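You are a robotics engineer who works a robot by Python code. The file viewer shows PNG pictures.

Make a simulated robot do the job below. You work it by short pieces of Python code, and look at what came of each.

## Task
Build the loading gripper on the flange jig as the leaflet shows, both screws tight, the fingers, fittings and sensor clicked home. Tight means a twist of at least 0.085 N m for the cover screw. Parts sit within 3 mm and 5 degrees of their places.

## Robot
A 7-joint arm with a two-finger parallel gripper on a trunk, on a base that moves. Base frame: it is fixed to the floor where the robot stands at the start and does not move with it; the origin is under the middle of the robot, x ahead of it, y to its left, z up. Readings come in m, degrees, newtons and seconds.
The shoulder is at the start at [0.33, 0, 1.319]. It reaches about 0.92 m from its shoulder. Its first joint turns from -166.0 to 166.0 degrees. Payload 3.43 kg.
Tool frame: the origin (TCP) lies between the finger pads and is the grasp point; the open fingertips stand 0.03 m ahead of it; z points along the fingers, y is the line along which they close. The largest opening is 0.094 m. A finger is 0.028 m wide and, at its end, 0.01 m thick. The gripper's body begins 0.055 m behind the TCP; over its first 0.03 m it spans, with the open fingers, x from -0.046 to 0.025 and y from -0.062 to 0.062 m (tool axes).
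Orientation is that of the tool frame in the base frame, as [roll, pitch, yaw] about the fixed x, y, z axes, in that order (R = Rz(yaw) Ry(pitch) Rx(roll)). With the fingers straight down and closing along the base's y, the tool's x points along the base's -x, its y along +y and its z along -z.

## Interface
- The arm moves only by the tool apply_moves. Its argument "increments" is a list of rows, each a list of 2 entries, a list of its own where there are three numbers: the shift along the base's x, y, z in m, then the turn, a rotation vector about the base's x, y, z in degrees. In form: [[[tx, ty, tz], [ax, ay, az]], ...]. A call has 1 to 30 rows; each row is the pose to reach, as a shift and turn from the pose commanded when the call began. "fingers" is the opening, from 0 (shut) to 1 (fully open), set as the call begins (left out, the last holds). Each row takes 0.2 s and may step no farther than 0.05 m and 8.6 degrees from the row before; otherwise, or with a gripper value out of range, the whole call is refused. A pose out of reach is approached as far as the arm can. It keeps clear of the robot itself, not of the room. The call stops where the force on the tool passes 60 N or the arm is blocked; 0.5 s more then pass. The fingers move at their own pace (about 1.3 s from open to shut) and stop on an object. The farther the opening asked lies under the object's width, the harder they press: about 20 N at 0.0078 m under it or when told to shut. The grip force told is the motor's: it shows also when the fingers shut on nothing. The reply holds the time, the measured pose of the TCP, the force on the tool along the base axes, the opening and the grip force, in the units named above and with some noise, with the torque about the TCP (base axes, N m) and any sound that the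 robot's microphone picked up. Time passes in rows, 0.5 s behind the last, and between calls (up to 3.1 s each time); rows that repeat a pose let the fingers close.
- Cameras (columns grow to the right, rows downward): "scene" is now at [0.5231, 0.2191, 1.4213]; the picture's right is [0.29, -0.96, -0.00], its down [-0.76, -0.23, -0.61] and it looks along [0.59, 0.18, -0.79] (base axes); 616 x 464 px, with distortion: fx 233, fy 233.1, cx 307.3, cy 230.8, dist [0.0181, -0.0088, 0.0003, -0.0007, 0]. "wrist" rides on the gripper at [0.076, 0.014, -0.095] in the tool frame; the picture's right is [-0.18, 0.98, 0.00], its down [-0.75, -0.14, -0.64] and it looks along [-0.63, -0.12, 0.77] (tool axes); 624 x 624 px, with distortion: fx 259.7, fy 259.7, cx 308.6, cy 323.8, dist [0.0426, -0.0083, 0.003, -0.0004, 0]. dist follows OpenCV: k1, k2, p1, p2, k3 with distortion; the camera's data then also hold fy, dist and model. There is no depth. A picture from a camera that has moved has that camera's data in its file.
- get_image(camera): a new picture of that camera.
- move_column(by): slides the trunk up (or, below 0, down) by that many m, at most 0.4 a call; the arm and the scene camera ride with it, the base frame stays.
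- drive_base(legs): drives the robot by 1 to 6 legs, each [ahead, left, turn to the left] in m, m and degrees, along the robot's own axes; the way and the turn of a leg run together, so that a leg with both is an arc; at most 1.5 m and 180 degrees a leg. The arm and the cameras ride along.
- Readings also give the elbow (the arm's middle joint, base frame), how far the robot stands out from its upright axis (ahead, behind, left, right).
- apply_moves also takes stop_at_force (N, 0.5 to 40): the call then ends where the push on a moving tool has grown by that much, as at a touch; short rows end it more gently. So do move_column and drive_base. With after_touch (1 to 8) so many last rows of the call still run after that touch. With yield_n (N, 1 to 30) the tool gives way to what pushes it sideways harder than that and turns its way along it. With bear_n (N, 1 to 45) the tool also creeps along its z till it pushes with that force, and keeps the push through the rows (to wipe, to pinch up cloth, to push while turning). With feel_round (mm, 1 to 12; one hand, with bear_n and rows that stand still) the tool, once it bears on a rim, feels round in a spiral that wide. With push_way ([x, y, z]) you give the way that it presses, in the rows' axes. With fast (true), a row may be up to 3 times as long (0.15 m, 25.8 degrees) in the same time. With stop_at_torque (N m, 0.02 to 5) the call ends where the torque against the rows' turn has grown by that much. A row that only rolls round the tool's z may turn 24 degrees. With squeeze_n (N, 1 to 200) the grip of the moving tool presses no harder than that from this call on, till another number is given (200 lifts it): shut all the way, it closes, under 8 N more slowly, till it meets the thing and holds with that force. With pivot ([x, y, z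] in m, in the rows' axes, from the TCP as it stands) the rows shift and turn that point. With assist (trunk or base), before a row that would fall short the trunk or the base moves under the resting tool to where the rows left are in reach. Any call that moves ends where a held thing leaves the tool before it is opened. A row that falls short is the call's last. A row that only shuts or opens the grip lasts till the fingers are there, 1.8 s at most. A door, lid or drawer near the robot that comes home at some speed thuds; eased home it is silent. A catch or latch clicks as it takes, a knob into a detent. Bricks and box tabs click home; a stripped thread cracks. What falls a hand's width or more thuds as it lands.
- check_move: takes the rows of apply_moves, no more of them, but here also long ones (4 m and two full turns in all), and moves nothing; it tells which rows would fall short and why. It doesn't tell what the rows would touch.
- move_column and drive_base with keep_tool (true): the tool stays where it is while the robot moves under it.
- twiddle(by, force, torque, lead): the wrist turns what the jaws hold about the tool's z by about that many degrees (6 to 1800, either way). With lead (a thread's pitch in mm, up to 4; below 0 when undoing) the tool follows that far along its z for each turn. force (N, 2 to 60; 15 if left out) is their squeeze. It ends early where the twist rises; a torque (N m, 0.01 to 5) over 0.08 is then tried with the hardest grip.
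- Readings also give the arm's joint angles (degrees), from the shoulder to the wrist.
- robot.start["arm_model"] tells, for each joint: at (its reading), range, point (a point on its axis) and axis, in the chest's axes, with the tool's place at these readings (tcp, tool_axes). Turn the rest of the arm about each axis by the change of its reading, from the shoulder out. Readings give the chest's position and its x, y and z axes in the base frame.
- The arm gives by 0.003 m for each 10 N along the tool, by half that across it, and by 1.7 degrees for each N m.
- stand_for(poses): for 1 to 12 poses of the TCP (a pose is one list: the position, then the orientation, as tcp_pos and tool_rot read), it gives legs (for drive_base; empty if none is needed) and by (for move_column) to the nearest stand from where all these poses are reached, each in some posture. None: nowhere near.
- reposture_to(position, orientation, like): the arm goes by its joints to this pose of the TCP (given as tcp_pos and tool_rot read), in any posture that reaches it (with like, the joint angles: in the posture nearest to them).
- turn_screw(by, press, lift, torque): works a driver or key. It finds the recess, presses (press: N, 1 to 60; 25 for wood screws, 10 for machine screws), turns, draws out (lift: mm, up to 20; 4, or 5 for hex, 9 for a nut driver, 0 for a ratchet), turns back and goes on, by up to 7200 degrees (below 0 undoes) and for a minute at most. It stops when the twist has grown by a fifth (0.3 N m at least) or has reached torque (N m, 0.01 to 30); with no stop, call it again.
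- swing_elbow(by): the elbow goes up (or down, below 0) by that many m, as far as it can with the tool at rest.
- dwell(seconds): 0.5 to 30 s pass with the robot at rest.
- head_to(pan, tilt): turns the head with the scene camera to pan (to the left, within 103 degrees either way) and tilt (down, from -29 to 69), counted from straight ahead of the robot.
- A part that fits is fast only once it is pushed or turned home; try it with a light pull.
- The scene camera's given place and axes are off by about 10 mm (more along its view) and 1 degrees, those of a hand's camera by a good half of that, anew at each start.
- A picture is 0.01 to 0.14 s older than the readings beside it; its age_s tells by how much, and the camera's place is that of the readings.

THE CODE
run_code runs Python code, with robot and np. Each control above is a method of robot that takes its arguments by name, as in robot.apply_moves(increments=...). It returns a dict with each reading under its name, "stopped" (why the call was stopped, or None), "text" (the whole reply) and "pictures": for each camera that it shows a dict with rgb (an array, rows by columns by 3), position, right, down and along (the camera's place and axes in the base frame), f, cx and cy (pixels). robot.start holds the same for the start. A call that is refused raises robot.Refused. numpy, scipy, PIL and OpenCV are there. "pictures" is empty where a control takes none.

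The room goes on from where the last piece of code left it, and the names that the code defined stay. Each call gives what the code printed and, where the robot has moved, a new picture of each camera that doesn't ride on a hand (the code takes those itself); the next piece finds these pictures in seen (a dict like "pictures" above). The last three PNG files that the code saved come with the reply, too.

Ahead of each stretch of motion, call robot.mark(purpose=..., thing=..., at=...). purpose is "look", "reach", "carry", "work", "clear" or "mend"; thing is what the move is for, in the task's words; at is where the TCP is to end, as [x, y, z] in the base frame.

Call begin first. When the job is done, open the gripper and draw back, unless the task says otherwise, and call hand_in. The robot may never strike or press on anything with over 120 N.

Request:
begin()

```text
The code runs in /workdir/runs/start0.
time_s: 0.0
tcp_pos: [0.6621, -0.2397, 1.1967]
tool_rot: [-180.0, 0.0, -180.0]
force: [-0.7, -0.5, -0.4]
ft_torque: [0.01, 0.0, 0.0]
finger_gap: 0.0939
grip_force: 0.2
joint angles: [-18.5, 92.2, 78.6, 108.5, -95.8, -100.0, -90.7]
elbow: [0.6918, 0.0827, 1.3411]
trunk travel left (down, up): [-0.514, 0.096]
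robot x, y, heading: [-0.0005, -0.0008, 0.0]
stands out: [0.786, 0.45, 0.29, 0.302]
chest position: [0.3292, -0.0006, 1.3186]
chest axes: [[1.0, 0.0, -0.0002], [0.0, 1.0, 0.0], [0.0002, 0.0, 1.0]]
head pan, tilt: [16.6, 52.1]
at 0 s; pictures: scene
```

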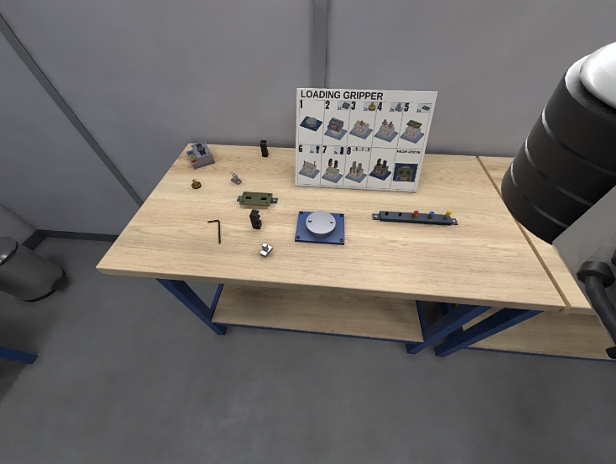

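```python
import json, pprint
from PIL import Image
s=robot.start
pprint.pprint({k:v for k,v in s.items() if k not in('pictures',)})
for k,p in s['pictures'].items():
    print(k,{a:b for a,b in p.items() if a!='rgb'})
im=Image.fromarray(s['pictures']['scene']['rgb'])
im.crop((170,70,480,270)).resize((1550,1000),Image.LANCZOS).save('a.png')
w=robot.get_image(camera='wrist')
print(w.keys())
p=w['pictures']['wrist']
print({a:b for a,b in p.items() if a!='rgb'})
Image.fromarray(p['rgb']).save('w.png')
```

```text
{'arm_model': {'at': [-18.5, 92.22, 78.64, 108.5, -95.78, -100.04, -90.73],
               'axis': [[0.0002, 0.0, -1.0],
                        [0.3173, -0.9483, 0.0001],
                        [0.9476, 0.3171, 0.0389],
                        [0.0987, -0.1748, -0.9797],
                        [-0.0125, -0.9846, 0.1744],
                        [-0.9999, 0.0126, -0.0002],
                        [0.0002, -0.0001, -1.0]],
               'point': [[-0.0003, 0.0, 0.1003],
                         [-0.0003, 0.0, 0.0003],
                         [0.1052, 0.0353, 0.0046],
                         [0.3627, 0.0827, 0.0221],
                         [0.3987, -0.0208, 0.0442],
                         [0.3313, -0.2403, 0.0832],
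                         [0.3313, -0.2403, 0.0132]],
               'range': [[-164.0, 164.0],
                         [-66.0, 124.0],
                         [-147.0, 147.0],
                         [2.0, 147.0],
                         [-164.0, 164.0],
                         [-115.0, 115.0],
                         [-172.0, 172.0]],
               'slides': [False, False, False, False, False, False, False],
               'tcp': [0.3313, -0.2403, -0.1218],
               'tool_axes': [[-1.0, -0.0002, -0.0002],
                             [-0.0002, 1.0, -0.0001],
                             [0.0002, -0.0001, -1.0]]},
 'chest axes': [[1.0, 0.0, -0.0002], [0.0, 1.0, 0.0], [0.0002, 0.0, 1.0]],
 'chest position': [0.3292, -0.0006, 1.3186],
 'elbow': [0.6918, 0.0827, 1.3411],
 'finger_gap': 0.0939,
 'force': [-0.7, -0.5, -0.4],
 'ft_torque': [0.01, 0.0, 0.0],
 'grip_force': 0.2,
 'head pan, tilt': [16.6, 52.1],
 'joint angles': [-18.5, 92.2, 78.6, 108.5, -95.8, -100.0, -90.7],
 'robot x, y, heading': [-0.0005, -0.0008, 0.0],
 'stands out': [0.786, 0.45, 0.29, 0.302],
 'stopped': None,
 'tcp_pos': [0.6621, -0.2397, 1.1967],
 'text': 'time_s: 0.0\n'
         'tcp_pos: [0.6621, -0.2397, 1.1967]\n'
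         'tool_rot: [-180.0, 0.0, -180.0]\n'
         'force: [-0.7, -0.5, -0.4]\n'
         'ft_torque: [0.01, 0.0, 0.0]\n'
         'finger_gap: 0.0939\n'
         'grip_force: 0.2\n'
         'joint angles: [-18.5, 92.2, 78.6, 108.5, -95.8, -100.0, -90.7]\n'
         'elbow: [0.6918, 0.0827, 1.3411]\n'
         'trunk travel left (down, up): [-0.514, 0.096]\n'
         'robot x, y, heading: [-0.0005, -0.0008, 0.0]\n'
         'stands out: [0.786, 0.45, 0.29, 0.302]\n'
         'chest position: [0.3292, -0.0006, 1.3186]\n'
         'chest axes: [[1.0, 0.0, -0.0002], [0.0, 1.0, 0.0], [0.0002, 0.0, '
         '1.0]]\n'
         'head pan, tilt: [16.6, 52.1]',
 'time_s': 0.0,
 'tool_rot': [-180.0, 0.0, -180.0],
 'trunk travel left (down, up)': [-0.514, 0.096]}
scene {'position': array([0.5231, 0.2191, 1.4213]), 'right': array([ 2.857e-01, -9.583e-01, -1.000e-04]), 'down': array([-0.7568, -0.2255, -0.6135]), 'along': array([ 0.5879,  0.1753, -0.7897]), 'f': 233.0, 'cx': 307.3, 'cy': 230.8, 'fy': 233.1, 'dist': array([ 0.0181, -0.0088,  0.0003, -0.0007,  0.    ]), 'model': 'radial', 'age_s': 0.045}
wrist {'position': array([ 0.585 , -0.2257,  1.2905]), 'right': array([1.835e-01, 9.830e-01, 7.000e-04]), 'down': array([ 0.7533, -0.141 ,  0.6423]), 'along': array([ 0.6316, -0.1174, -0.7664]), 'f': 259.7, 'cx': 308.6, 'cy': 323.8, 'fy': 259.7, 'dist': array([ 0.0426, -0.0083,  0.003 , -0.0004,  0.    ]), 'model': 'radial', 'age_s': 0.02}
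dict_keys(['stopped', 'text', 'taken', 'pictures'])
{'position': array([ 0.585 , -0.2257,  1.2905]), 'right': array([1.835e-01, 9.830e-01, 7.000e-04]), 'down': array([ 0.7533, -0.141 ,  0.6423]), 'along': array([ 0.6316, -0.1174, -0.7664]), 'f': 259.7, 'cx': 308.6, 'cy': 323.8, 'fy': 259.7, 'dist': array([ 0.0426, -0.0083,  0.003 , -0.0004,  0.    ]), 'model': 'radial', 'age_s': 0.02}
at 0 s; pictures: a.png, w.png
```

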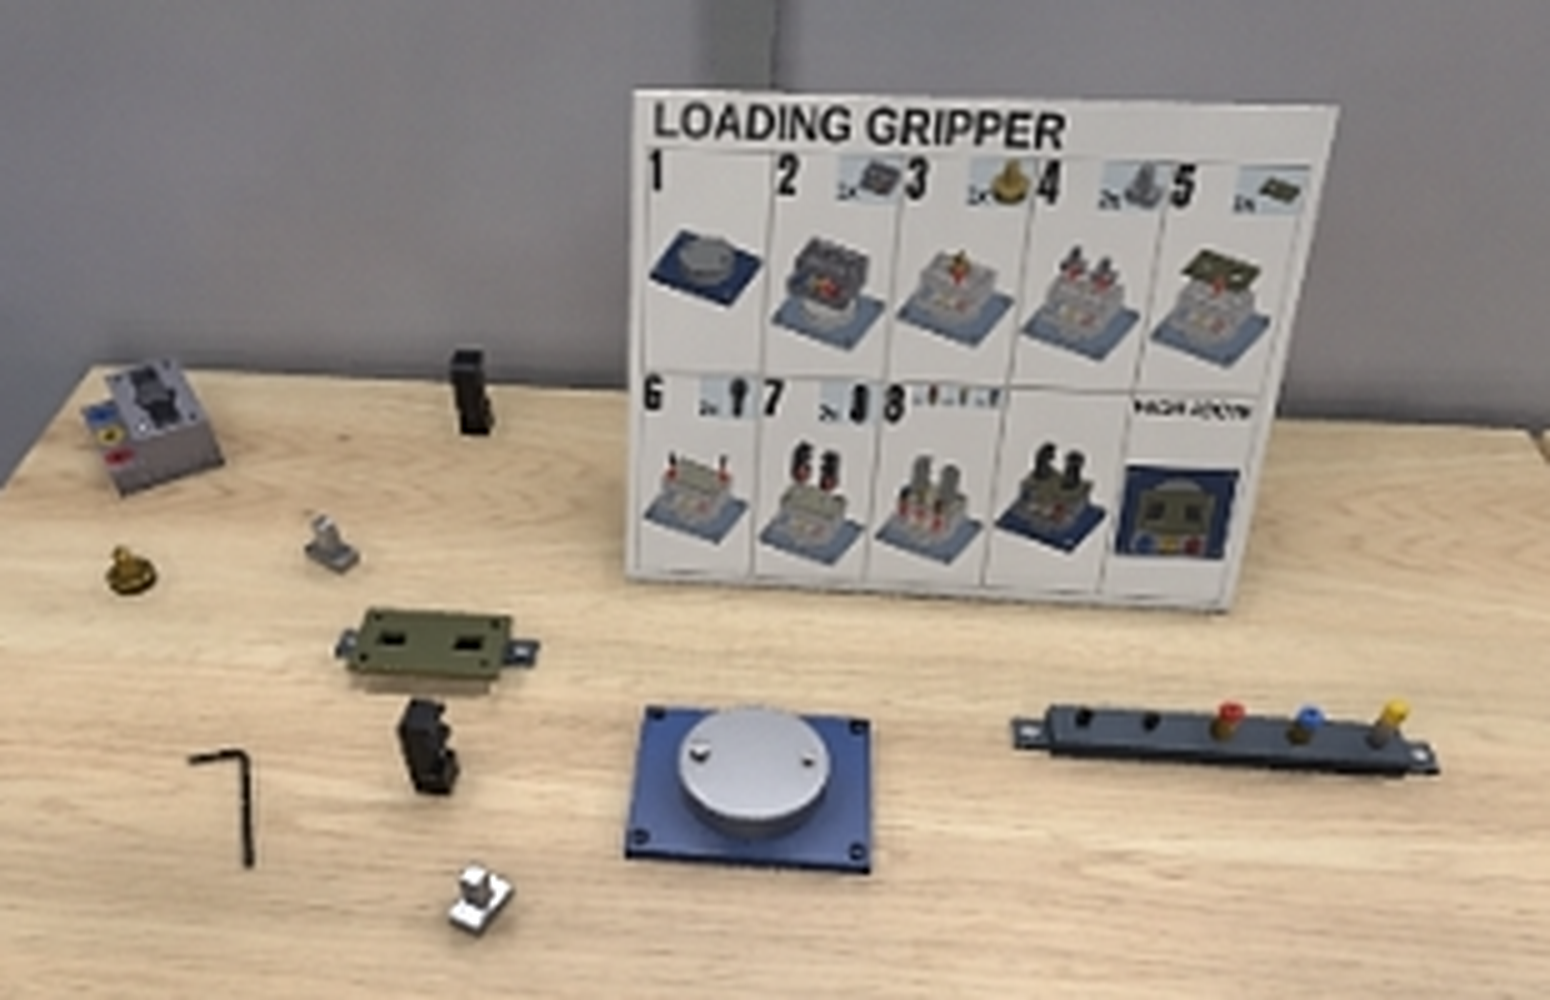

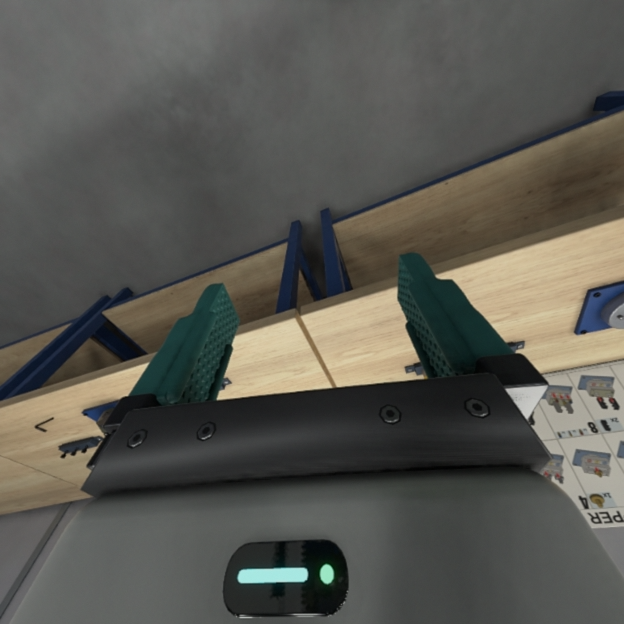

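```python
import cv2
from scipy.spatial.transform import Rotation as Rot
np.set_printoptions(precision=4,suppress=True,linewidth=150)
def K(p): return np.array([[p['f'],0,p['cx']],[0,p.get('fy',p['f']),p['cy']],[0,0,1.]])
def CR(p): return np.array([p['right'],p['down'],p['along']]).T
def ray(p,uv):
    n=cv2.undistortPoints(np.array([[uv]],float),K(p),np.array(p['dist'],float))[0,0]
    d=CR(p)@np.array([n[0],n[1],1.]); return np.array(p['position']),d/np.linalg.norm(d)
def onz(p,uv,z):
    o,d=ray(p,uv); return o+d*(z-o[2])/d[2]
def proj(p,X):
    X=np.atleast_2d(np.array(X,float)); c=(X-np.array(p['position']))@CR(p)
    return cv2.projectPoints(c,np.zeros(3),np.zeros(3),K(p),np.array(p['dist'],float))[0][:,0]
def tri(obs):
    A=np.zeros((3,3));b=np.zeros(3)
    for p,uv in obs:
        o,d=ray(p,uv);M=np.eye(3)-np.outer(d,d);A+=M;b+=M@o
    X=np.linalg.solve(A,b)
    return X,[np.round(proj(p,X)[0]-np.array(uv),1) for p,uv in obs]
def crop(p,box,scale,name,grid=0):
    rgb=p['rgb'] if isinstance(p,dict) else p
    x0,y0,x1,y1=box
    a=np.array(Image.fromarray(rgb).crop(box).resize((int((x1-x0)*scale),int((y1-y0)*scale)),Image.BICUBIC))
    a=np.ascontiguousarray(a)
    if grid:
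        for x in range((x0//grid+1)*grid,x1,grid):
            X=int((x+.5-x0)*scale); cv2.line(a,(X,0),(X,10),(255,0,0),1); cv2.putText(a,str(x),(X-12,22),0,0.4,(255,0,0),1)
        for y in range((y0//grid+1)*grid,y1,grid):
            Y=int((y+.5-y0)*scale); cv2.line(a,(0,Y),(10,Y),(255,0,0),1); cv2.putText(a,str(y),(12,Y+4),0,0.4,(255,0,0),1)
    Image.fromarray(a).save(name)
S0=s['pictures']['scene'];W0=p
print(tri([(S0,(344,245)),(W0,(589,290))]))
print(tri([(S0,(344,213)),(W0,(575,333))]))
print(tri([(S0,(571,308)),(W0,(298,311))]))
crop(W0,(380,240,624,560),4,'a.png',20)
crop(W0,(0,300,260,560),4,'b.png',20)
```

```text
(array([0.9274, 0.2249, 0.8721]), [array([ 1.4, -3.9]), array([ 0.3, -6.6])])
(array([1.0441, 0.2492, 0.8719]), [array([ 0.8, -2.2]), array([-0.2, -3.6])])
(array([ 0.8749, -0.3002,  0.8949]), [array([ 0.1, -0.4]), array([-0. , -0.4])])
at 0 s; pictures: a.png, b.png
```

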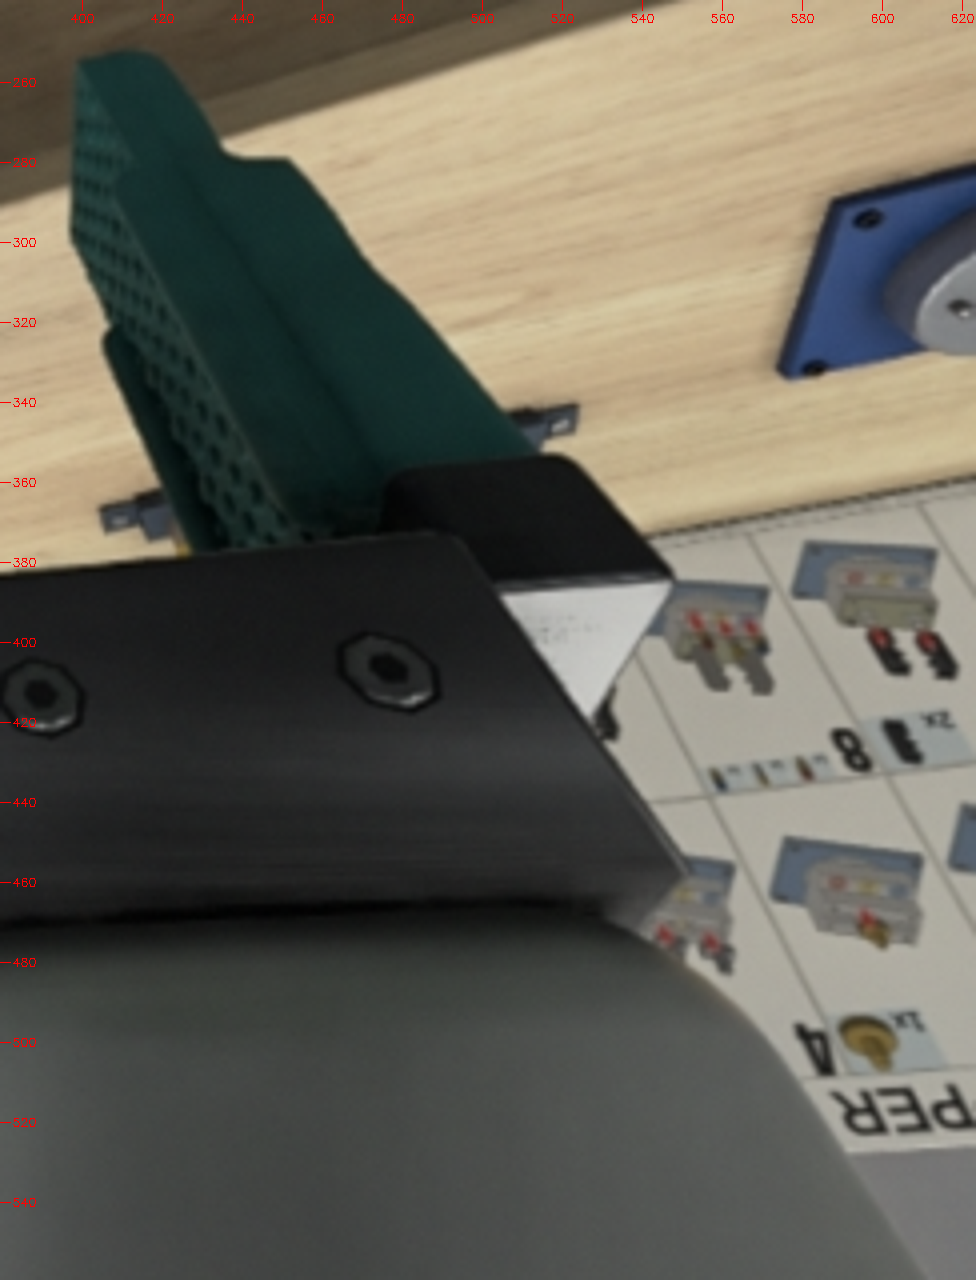

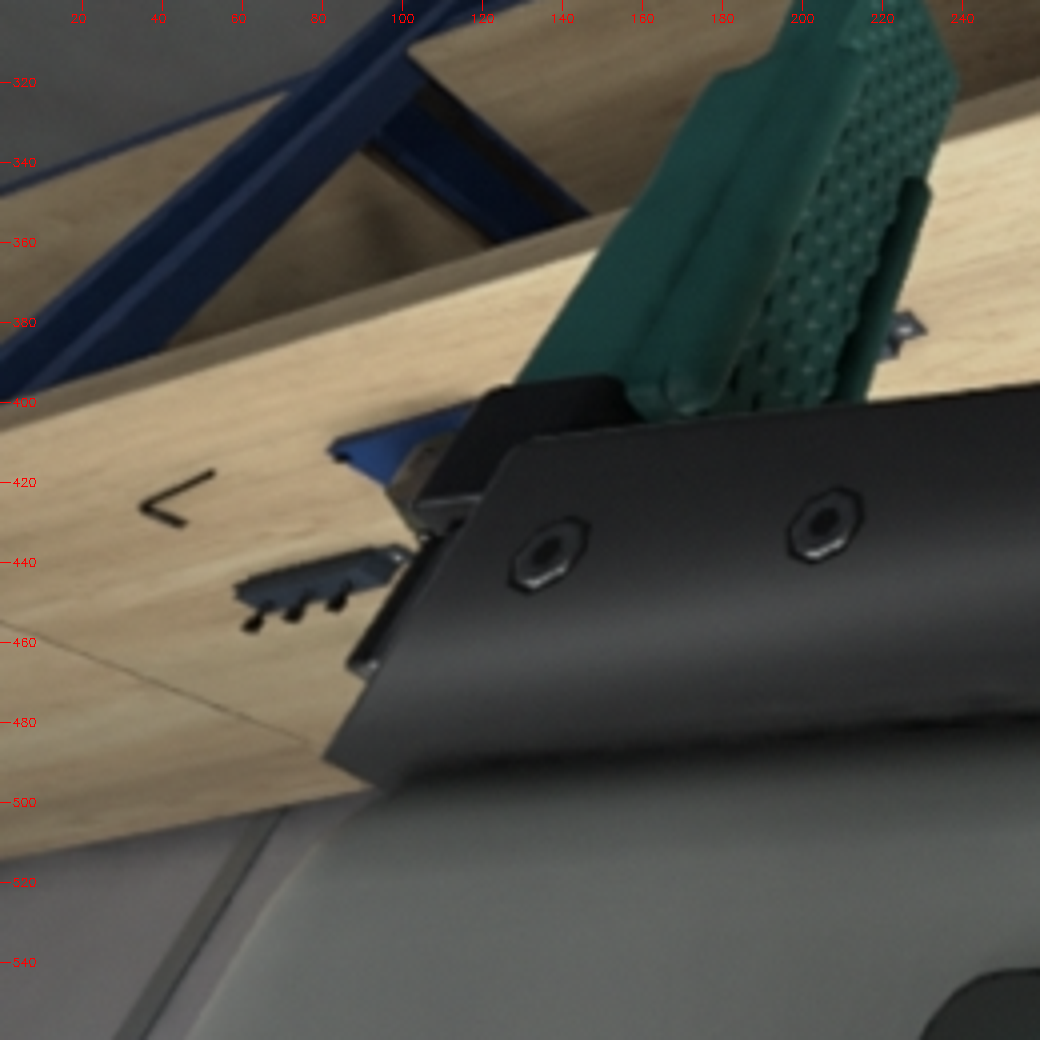

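```python
for z in(0.87,0.89):
  print(z)
  for n,uv in dict(fl=(97,267),fr=(571,308),bl=(189,144),br=(477,156),housing=(202,162),pinion=(196,186),rackA=(237,182),rackB=(266,252),fingA=(265,156),fingB=(257,227),cover=(257,203),key_tip=(220,243),key_bend=(219,221),key_s=(208,222),jig=(320,228),strip_l=(376,217),strip_r=(455,223),leaf_l=(295,186),leaf_r=(416,192)).items():
    print(n,onz(S0,uv,z))
```

```text
0.87
fl [0.6583 0.8406 0.87  ]
fr [ 0.8905 -0.3241  0.87  ]
bl [1.2326 0.9463 0.87  ]
br [ 1.4846 -0.1953  0.87  ]
housing [1.1399 0.8273 0.87  ]
pinion [1.0126 0.7718 0.87  ]
rackA [1.0731 0.6447 0.87  ]
rackB [0.8287 0.4307 0.87  ]
fingA [1.2465 0.6103 0.87  ]
fingB [0.904  0.4917 0.87  ]
cover [0.9974 0.5336 0.87  ]
key_tip [0.8195 0.569  0.87  ]
key_bend [0.8924 0.6137 0.87  ]
key_s [0.8792 0.6439 0.87  ]
jig [0.9548 0.3077 0.87  ]
strip_l [1.0476 0.1506 0.87  ]
strip_r [ 1.0918 -0.0833  0.87  ]
leaf_l [1.1124 0.4399 0.87  ]
leaf_r [1.2015 0.0323 0.87  ]
0.89
fl [0.6534 0.818  0.89  ]
fr [ 0.8772 -0.3044  0.89  ]
bl [1.2069 0.92   0.89  ]
br [ 1.4497 -0.1802  0.89  ]
housing [1.1175 0.8052 0.89  ]
pinion [0.9949 0.7517 0.89  ]
rackA [1.0532 0.6293 0.89  ]
rackB [0.8176 0.423  0.89  ]
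fingA [1.2203 0.5961 0.89  ]
fingB [0.8901 0.4819 0.89  ]
cover [0.9802 0.5221 0.89  ]
key_tip [0.8087 0.5563 0.89  ]
key_bend [0.879  0.5994 0.89  ]
key_s [0.8663 0.6285 0.89  ]
jig [0.9391 0.3045 0.89  ]
strip_l [1.0286 0.1531 0.89  ]
strip_r [ 1.0711 -0.0723  0.89  ]
leaf_l [1.091  0.4319 0.89  ]
leaf_r [1.1769 0.0391 0.89  ]
at 0 s; pictures: none, as the robot has not moved
```

```python
pts=dict(housing=(1.13,0.82),pinion=(1.0,0.76),rackB=(0.82,0.43),fingA=(1.235,0.6),key=(0.85,0.59),jig=(0.945,0.305),strip_r=(1.07,-0.06))
poses=[[x,y,0.92,180,0,-168.7] for x,y in pts.values()]+[[x,y,1.03,180,0,-168.7] for x,y in (pts['housing'],pts['jig'],pts['fingA'],pts['strip_r'])]
r=robot.stand_for(poses=poses);print(r)
r=robot.stand_for(poses=[poses[0],poses[5],poses[7],poses[8]]);print(r)
print([m for m in dir(robot) if not m.startswith('_')])
```

```text
{'stopped': None, 'text': 'legs: [[0.375, 0.3, 0.0], [0.0, 0.0, 15.0]]\nby: 0.0', 'legs': [[0.375, 0.3, 0.0], [0.0, 0.0, 15.0]], 'by': 0.0, 'pictures': {}}
{'stopped': None, 'text': 'legs: [[0.375, 0.45, 0.0]]\nby: -0.1', 'legs': [[0.375, 0.45, 0.0]], 'by': -0.1, 'pictures': {}}
['Refused', 'start']
at 0 s; pictures: scene
```

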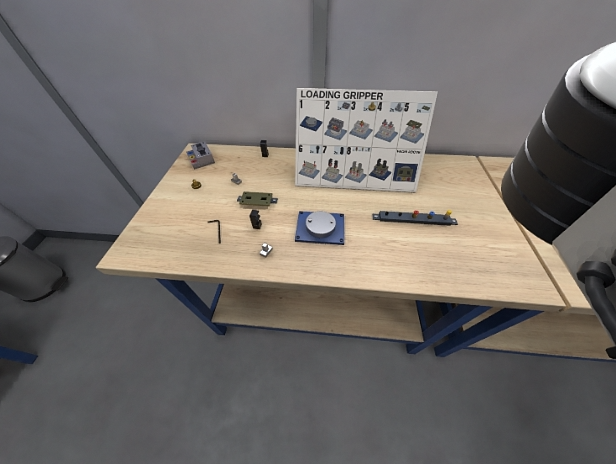

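```python
robot.mark(purpose='reach',thing='housing (stand at the bench)',at=[1.065,0.193,1.197])
r=robot.drive_base(legs=[[0.397,0.261,11.3]])
print(r['text'])
last=r
w=robot.get_image(camera='wrist')['pictures']['wrist'];Image.fromarray(w['rgb']).save('w.png')
```

```text
time_s: 4.2
tcp_pos: [1.0673, 0.2023, 1.1964]
tool_rot: [-179.9, 0.0, -167.9]
force: [-0.4, 0.2, -0.1]
ft_torque: [0.0, 0.02, -0.02]
finger_gap: 0.0939
grip_force: 0.1
joint angles: [-18.5, 92.2, 78.6, 108.5, -95.8, -100.0, -90.8]
elbow: [1.0307, 0.5257, 1.3397]
trunk travel left (down, up): [-0.514, 0.096]
robot x, y, heading: [0.3722, 0.3031, 12.0]
stands out: [0.786, 0.45, 0.339, 0.304]
chest position: [0.6942, 0.3676, 1.3194]
chest axes: [[0.9778, 0.2094, -0.0003], [-0.2094, 0.9778, 0.0], [0.0003, 0.0001, 1.0]]
head pan, tilt: [16.6, 52.1]
at 4 s; pictures: scene, w.png
```

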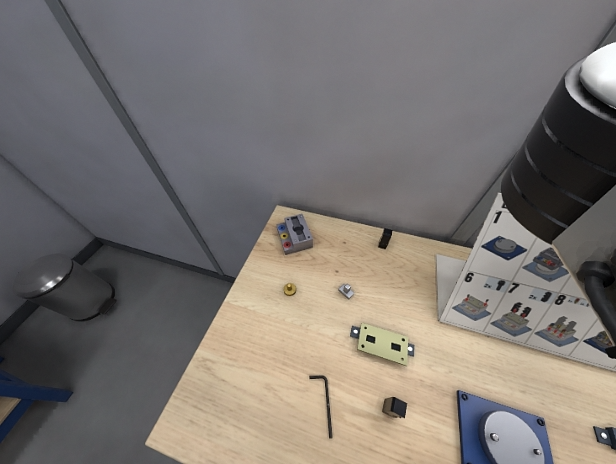

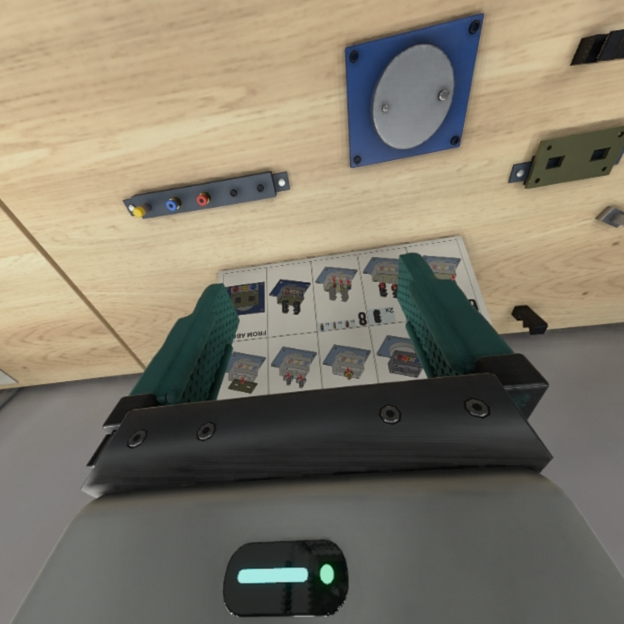

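```python
S1=seen['scene'];W1=w
print(tri([(S0,(295,186)),(W1,(461,235)),(S1,(440,321))]))
print(tri([(S0,(416,192)),(W1,(219,270))]))
print(tri([(S0,(297,88)),(S1,(499,193))]))
print('jig',tri([(S0,(344,245)),(W1,(345,46)),(W0,(589,290))]))
print('jig',tri([(S0,(344,213)),(W1,(351,167)),(W0,(575,333)),(S1,(545,418))]))
print('corner',tri([(S0,(97,267)),(S1,(146,444))]),tri([(S0,(189,144)),(S1,(277,206))]))
crop(S1,(260,190,430,450),5,'a.png',20)
crop(W1,(200,220,500,410),5,'b.png')
Image.open('b.png').rotate(180).save('b.png')
crop(W1,(100,0,624,240),3,'c.png',20)
```

```text
(array([1.1326, 0.4424, 0.8681]), [array([ 1.2, -3.4]), array([-2.7, -9.5]), array([-3.3, -2.8])])
(array([1.2397, 0.0272, 0.8366]), [array([-1.8,  0.2]), array([-3.2,  0.6])])
(array([1.2713, 0.4725, 1.1268]), [array([ 0.8, -1.9]), array([-2.8,  2.4])])
jig (array([0.9383, 0.2338, 0.8604]), [array([-1.4, -5.2]), array([-5.1, -5. ]), array([-2.4, -5.7])])
jig (array([1.0433, 0.2494, 0.8773]), [array([ 0.9, -3.2]), array([-6.8, -9.7]), array([ 2.1, -2.1]), array([-6. , -6.6])])
corner (array([0.6614, 0.8538, 0.858 ]), [array([ 0.2, -0. ]), array([-0.2,  0.1])]) (array([1.273 , 0.9831, 0.8414]), [array([ 0.7, -0.4]), array([-0.9,  0.4])])
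at 4 s; pictures: a.png, b.png, c.png
```

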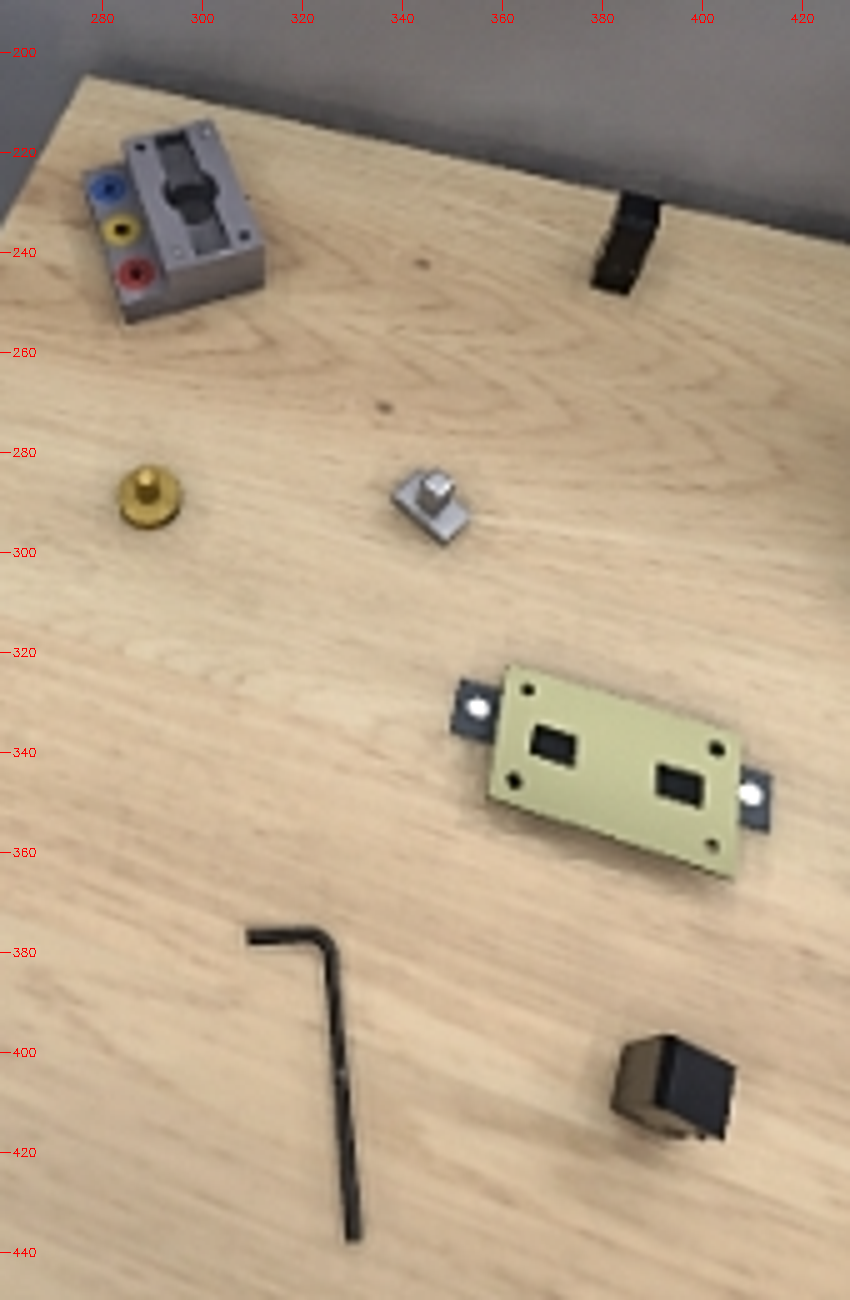

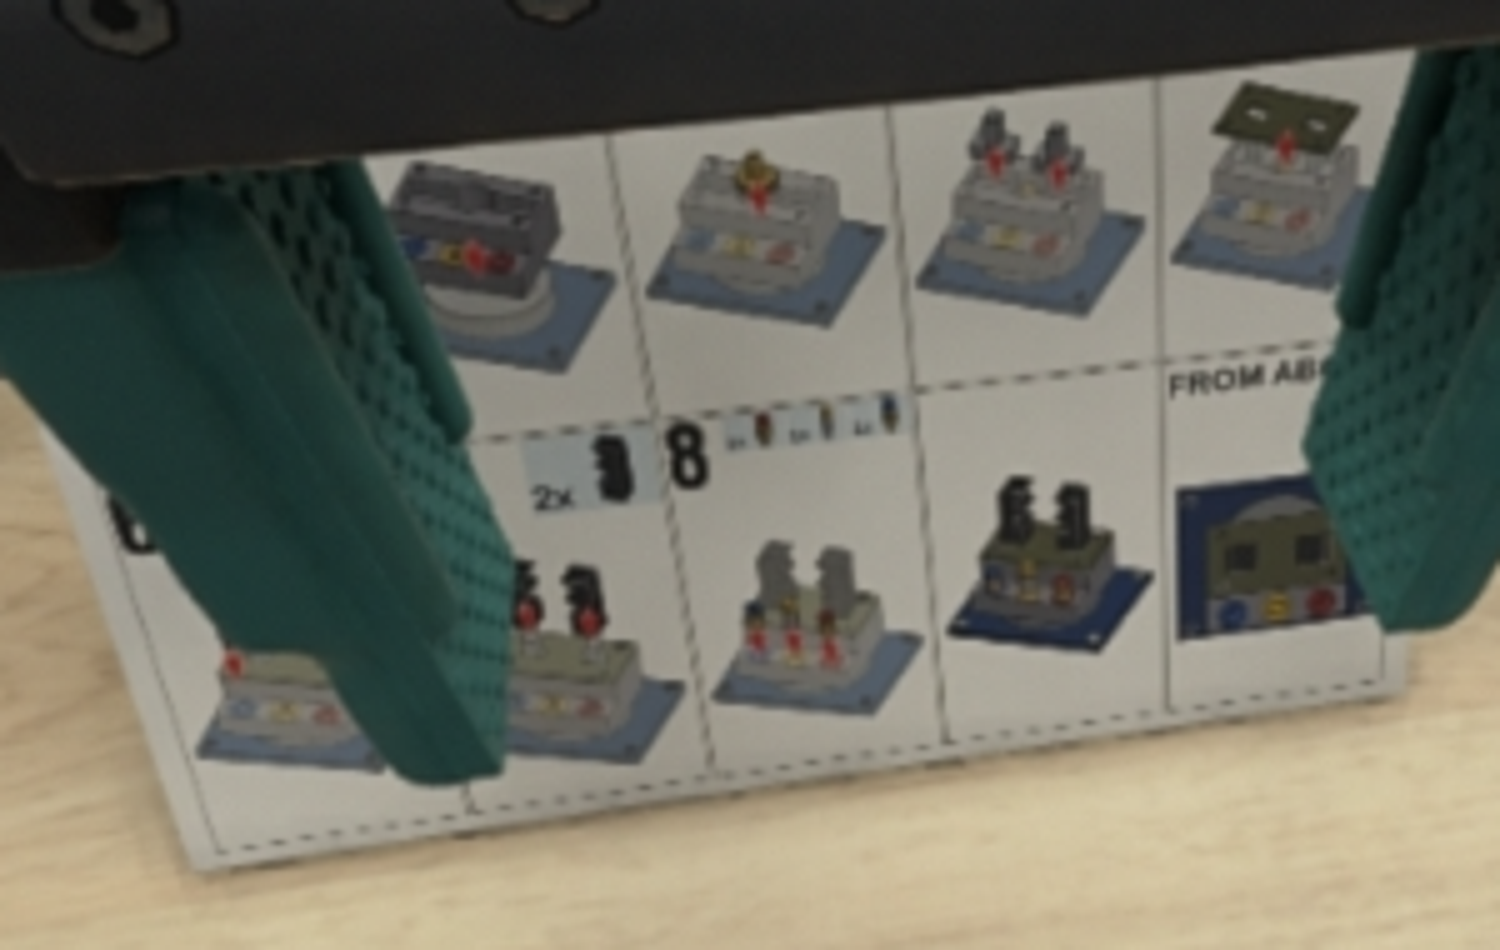

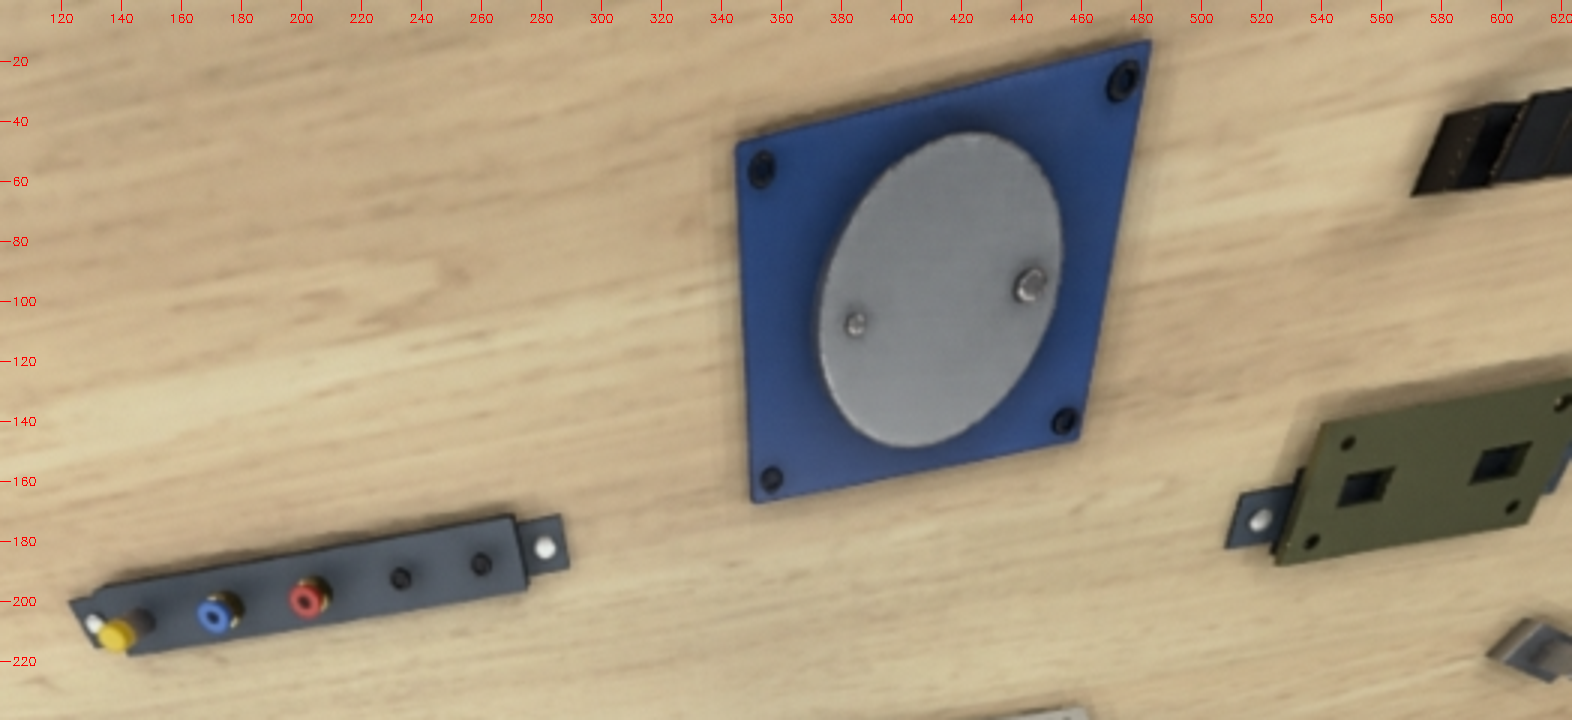

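```python
ps=[]
for i in range(6):
    r=robot.get_image(camera='wrist');p=r['pictures']['wrist'];ps.append(p)
    print(p['position'],p['along'],p['right'],p['age_s'])
print(r['text'],r['taken'])
print(np.std([p['rgb'].astype(float) for p in ps],axis=0).mean())
def RM(rpy): return Rot.from_euler('xyz',rpy,degrees=True).as_matrix()
for rr,p in((s,W0),(last,W1)):
    R=RM(rr['tool_rot']);print(R.T@(p['position']-np.array(rr['tcp_pos'])));print(R.T@CR(p))
print(last['tcp_pos'],last['tool_rot'],type(last['tcp_pos']))
```

```text
[0.9901 0.2    1.2907] [ 0.6413  0.0169 -0.7671] [-0.0258  0.9997  0.0005] 0.045
[0.9901 0.2    1.2907] [ 0.6413  0.0169 -0.7671] [-0.0258  0.9997  0.0005] 0.045
[0.9901 0.2    1.2907] [ 0.6413  0.0169 -0.7671] [-0.0258  0.9997  0.0005] 0.045
[0.9901 0.2    1.2907] [ 0.6413  0.0169 -0.7671] [-0.0258  0.9997  0.0005] 0.045
[0.9901 0.2    1.2907] [ 0.6413  0.0169 -0.7671] [-0.0258  0.9997  0.0005] 0.045
[0.9901 0.2    1.2907] [ 0.6413  0.0169 -0.7671] [-0.0258  0.9997  0.0005] 0.045
taken 
4.684582926794894
[ 0.0771  0.014  -0.0938]
[[-0.1835 -0.7533 -0.6316]
 [ 0.983  -0.141  -0.1174]
 [-0.0007 -0.6423  0.7664]]
[ 0.076   0.0138 -0.0943]
[[-0.1843 -0.7539 -0.6306]
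 [ 0.9829 -0.1428 -0.1166]
 [-0.0022 -0.6413  0.7673]]
[1.0673, 0.2023, 1.1964] [-179.9, 0.0, -167.9] <class 'list'>
at 4 s; pictures: none, as the robot has not moved
```

```python
from scipy.spatial.transform import Slerp
YB=np.radians(11.5)
U=np.array([np.cos(YB),np.sin(YB),0]);V=np.array([-np.sin(YB),np.cos(YB),0]);Z=np.array([0,0,1.])
def uvz(u,v,z): return u*U+v*V+z*Z
def Rz(d): return Rot.from_euler('z',d,degrees=True).as_matrix()
def Rdown(yaw,tilt=0):
    # yaw: heading (deg) in which the hand camera looks; tilt: fingers pitched forward along it
    return Rz(yaw)@Rot.from_euler('y',-tilt,degrees=True).as_matrix()@np.diag([-1.,1,-1])
LOG=[]   # (reading, camera pose)
PICS={}
def snap(name=None,n=8,cam='wrist'):
    q=[robot.get_image(camera=cam)['pictures'][cam] for i in range(n)]
    p=dict(q[-1]);p['rgb']=np.clip(np.mean([a['rgb'].astype(float) for a in q],axis=0)+.5,0,255).astype(np.uint8)
    if name: PICS[name]=p
    return p
MOUNT=[]
def note_mount(r):
    p=robot.get_image(camera='wrist')['pictures']['wrist']
    R=RM(r['tool_rot']);MOUNT.append((R.T@(p['position']-np.array(r['tcp_pos'])),R.T@CR(p)))
for rr,p in((s,W0),(last,W1)):
    R=RM(rr['tool_rot']);MOUNT.append((R.T@(p['position']-np.array(rr['tcp_pos'])),R.T@CR(p)))
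def mount():
    t=np.mean([m[0] for m in MOUNT]+[np.array([0.076,0.014,-0.095])],axis=0);R=Rot.from_matrix([m[1] for m in MOUNT]).mean().as_matrix();return t,R
def tcp_of(p):
    t,Rm=mount();R=Rot.from_matrix(CR(p)).as_matrix()@Rm.T;return p['position']-R@t,R
def now():
    return tcp_of(robot.get_image(camera='wrist')['pictures']['wrist'])
def yaw_of(R): return np.degrees(np.arctan2(-R[0,1],R[1,1]))
def path(P0,R0,wps,vmax=0.04,wmax=7.5,blend=0.04,ease=True):
    # wps: list of (pos,R); corners rounded; returns rows
    P=[np.array(P0)]+[np.array(w[0],float) for w in wps];Rs=[R0]+[w[1] for w in wps]
    Ps=[P[0]];Q=[Rot.from_matrix(R0).as_quat()]
    for i in range(1,len(P)):
        d=np.linalg.norm(P[i]-P[i-1])/vmax;a=np.degrees(Rot.from_matrix(Rs[i]@Rs[i-1].T).magnitude())/wmax
        n=max(2,int(np.ceil(max(d,a)*40)));sl=Slerp([0,1],Rot.from_matrix([Rs[i-1],Rs[i]]))
        for t in np.linspace(0,1,n+1)[1:]:
            Ps.append(P[i-1]+(P[i]-P[i-1])*t);q=sl(t).as_quat();Q.append(q if q@Q[-1]>0 else -q)
    Ps=np.array(Ps);Q=np.array(Q)
    k=int(blend/vmax*40/2)
    if k>0 and len(wps)>1:
        def sm(A):
            B=np.vstack([np.repeat(A[:1],2*k,0),A,np.repeat(A[-1:],2*k,0)]);ker=np.ones(2*k+1)/(2*k+1)
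            return np.array([np.convolve(B[:,j],ker,'valid') for j in range(A.shape[1])]).T
        Ps=sm(Ps);Q=sm(Q)
    RR=Rot.from_quat(Q)
    ds=np.maximum(np.linalg.norm(np.diff(Ps,axis=0),axis=1)/vmax,np.degrees((RR[1:]*RR[:-1].inv()).magnitude())/wmax)+1e-9
    S=np.r_[0,np.cumsum(ds)];L=S[-1]
    if ease:
        n=int(np.ceil(L+1.6)) if L>0.3 else (2 if L>0.05 else 1)
        wgt=np.ones(n)
        if n>=5: wgt[[0,-1]]=0.4;wgt[[1,-2]]=0.8
        elif n>=3: wgt[[0,-1]]=0.55
    else:
        n=max(1,int(np.ceil(L)));wgt=np.ones(n)
    ss=np.cumsum(wgt)/wgt.sum()*L;rows=[]
    for x in ss:
        pp=np.array([np.interp(x,S,Ps[:,j]) for j in range(3)]);qq=np.array([np.interp(x,S,Q[:,j]) for j in range(4)])
        rows.append([(pp-P0).tolist(),(Rot.from_quat(qq)*Rot.from_matrix(R0).inv()).as_rotvec(degrees=True).tolist()])
    return rows
def brief(r):
    print({k:r[k] for k in('time_s','tcp_pos','tool_rot','force','ft_torque','finger_gap','grip_force','joint angles','stopped') if k in r})
    known=('time_s','tcp_pos','tool_rot','force:','ft_torque','finger_gap','grip_force','joint angles','elbow','trunk travel','robot x','stands out','chest','head pan')
    for l in r['text'].split('\n'):
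        if not l.startswith(known): print('  >>',l)
def check(wps,**kw):
    P0,R0=now();rows=path(P0,R0,wps,**kw);print(len(rows),robot.check_move(increments=rows[:30])['text'])
def go(wps,vmax=0.04,wmax=7.5,blend=0.04,ease=True,hold=0,**kw):
    global last
    P0,R0=now();rows=path(P0,R0,wps,vmax,wmax,blend,ease);rows+=[rows[-1]]*hold
    assert len(rows)<=30,len(rows)
    last=robot.apply_moves(increments=rows,**kw);brief(last);note_mount(last)
    P,R=now();print('  at',P,'err mm',(P-np.array(wps[-1][0]))*1000,'rot err',Rot.from_matrix(R@wps[-1][1].T).as_rotvec(degrees=True))
    return last
W1=snap('W1');S1=snap('S1',cam='scene');PICS['W0']=W0;PICS['S0']=S0
print(now(),Rdown(12.1))
L1=(uvz(1.142,0.03,1.101),Rdown(16,52))
check([L1])
```

```text
(array([1.0676, 0.2023, 1.1963]), array([[-0.9779, -0.2092, -0.0004],
       [-0.2092,  0.9779, -0.001 ],
       [ 0.0006, -0.0009, -1.    ]])) [[-0.9778 -0.2096  0.    ]
 [-0.2096  0.9778  0.    ]
 [ 0.      0.     -1.    ]]
9 every row is in reach
at 4 s; pictures: scene
```

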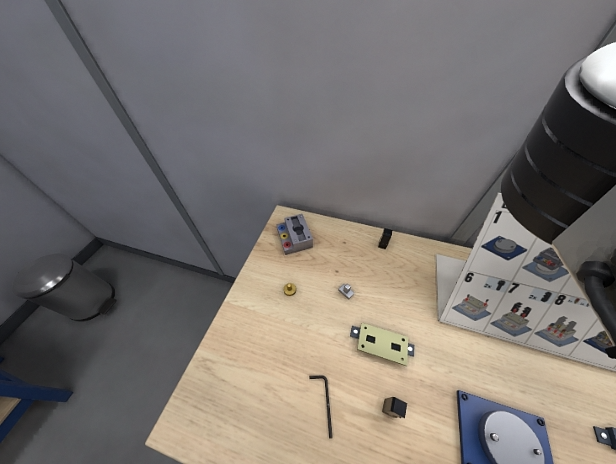

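```python
robot.mark(purpose='look',thing='leaflet',at=L1[0].tolist())
go([L1])
p=snap('L1',n=16)
Image.fromarray(p['rgb']).rotate(180).resize((1248,1248),Image.BICUBIC).save('a.png')
```

```text
{'time_s': 6.5, 'tcp_pos': [1.1123, 0.2563, 1.1039], 'tool_rot': [-179.7, 51.9, -163.9], 'force': [-0.4, -0.1, 0.1], 'ft_torque': [-0.02, -0.01, -0.02], 'finger_gap': 0.0939, 'grip_force': 0.1, 'joint angles': [-16.7, 94.9, 102.2, 132.0, -40.2, -103.8, -118.5], 'stopped': None}
  >> joints allow a turn about the tool's z of: [100.0, -70.0]
  at [1.1116 0.2559 1.1041] err mm [-1.4678 -1.1751  3.1466] rot err [-0.2402  0.0647 -0.2169]
at 7 s; pictures: scene, a.png
```

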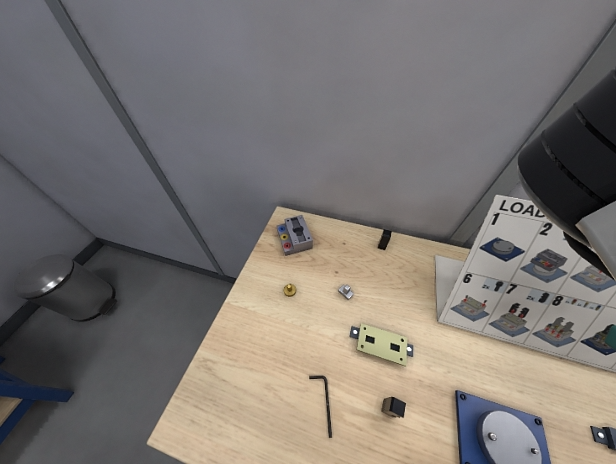

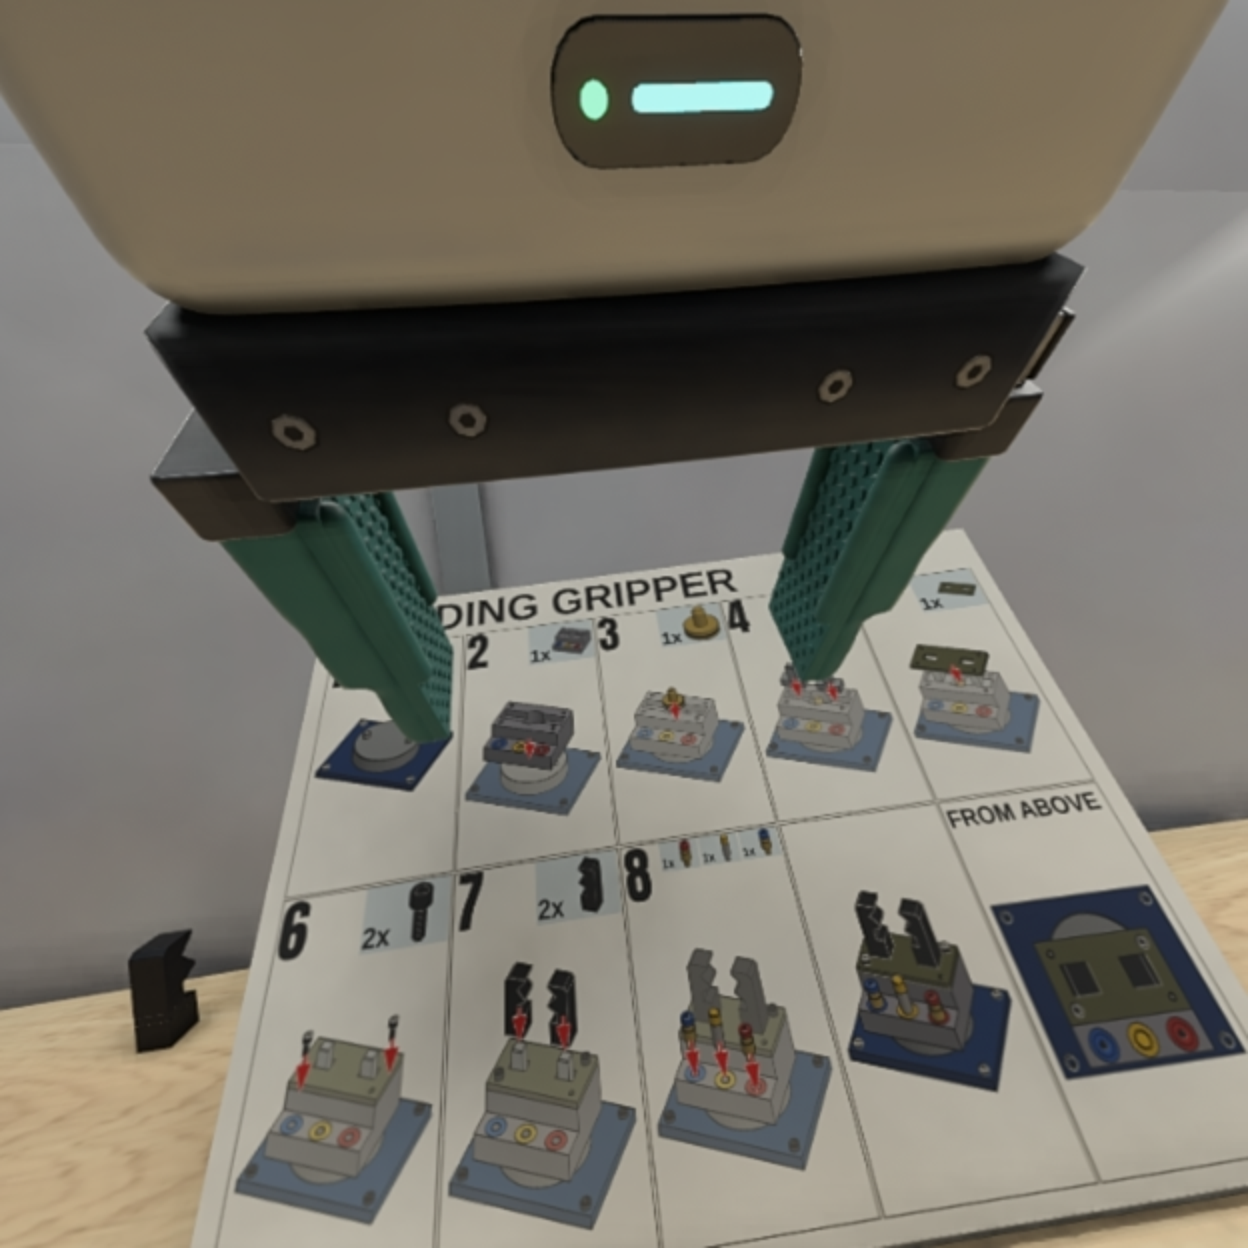

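```python
Lr=np.ascontiguousarray(PICS['L1']['rgb'][::-1,::-1])
crop(Lr,(145,290,385,415),7,'a.png')
crop(Lr,(105,420,335,620),6,'b.png')
crop(Lr,(320,400,624,600),5.5,'c.png')
```

```text
at 7 s; pictures: a.png, b.png, c.png
```

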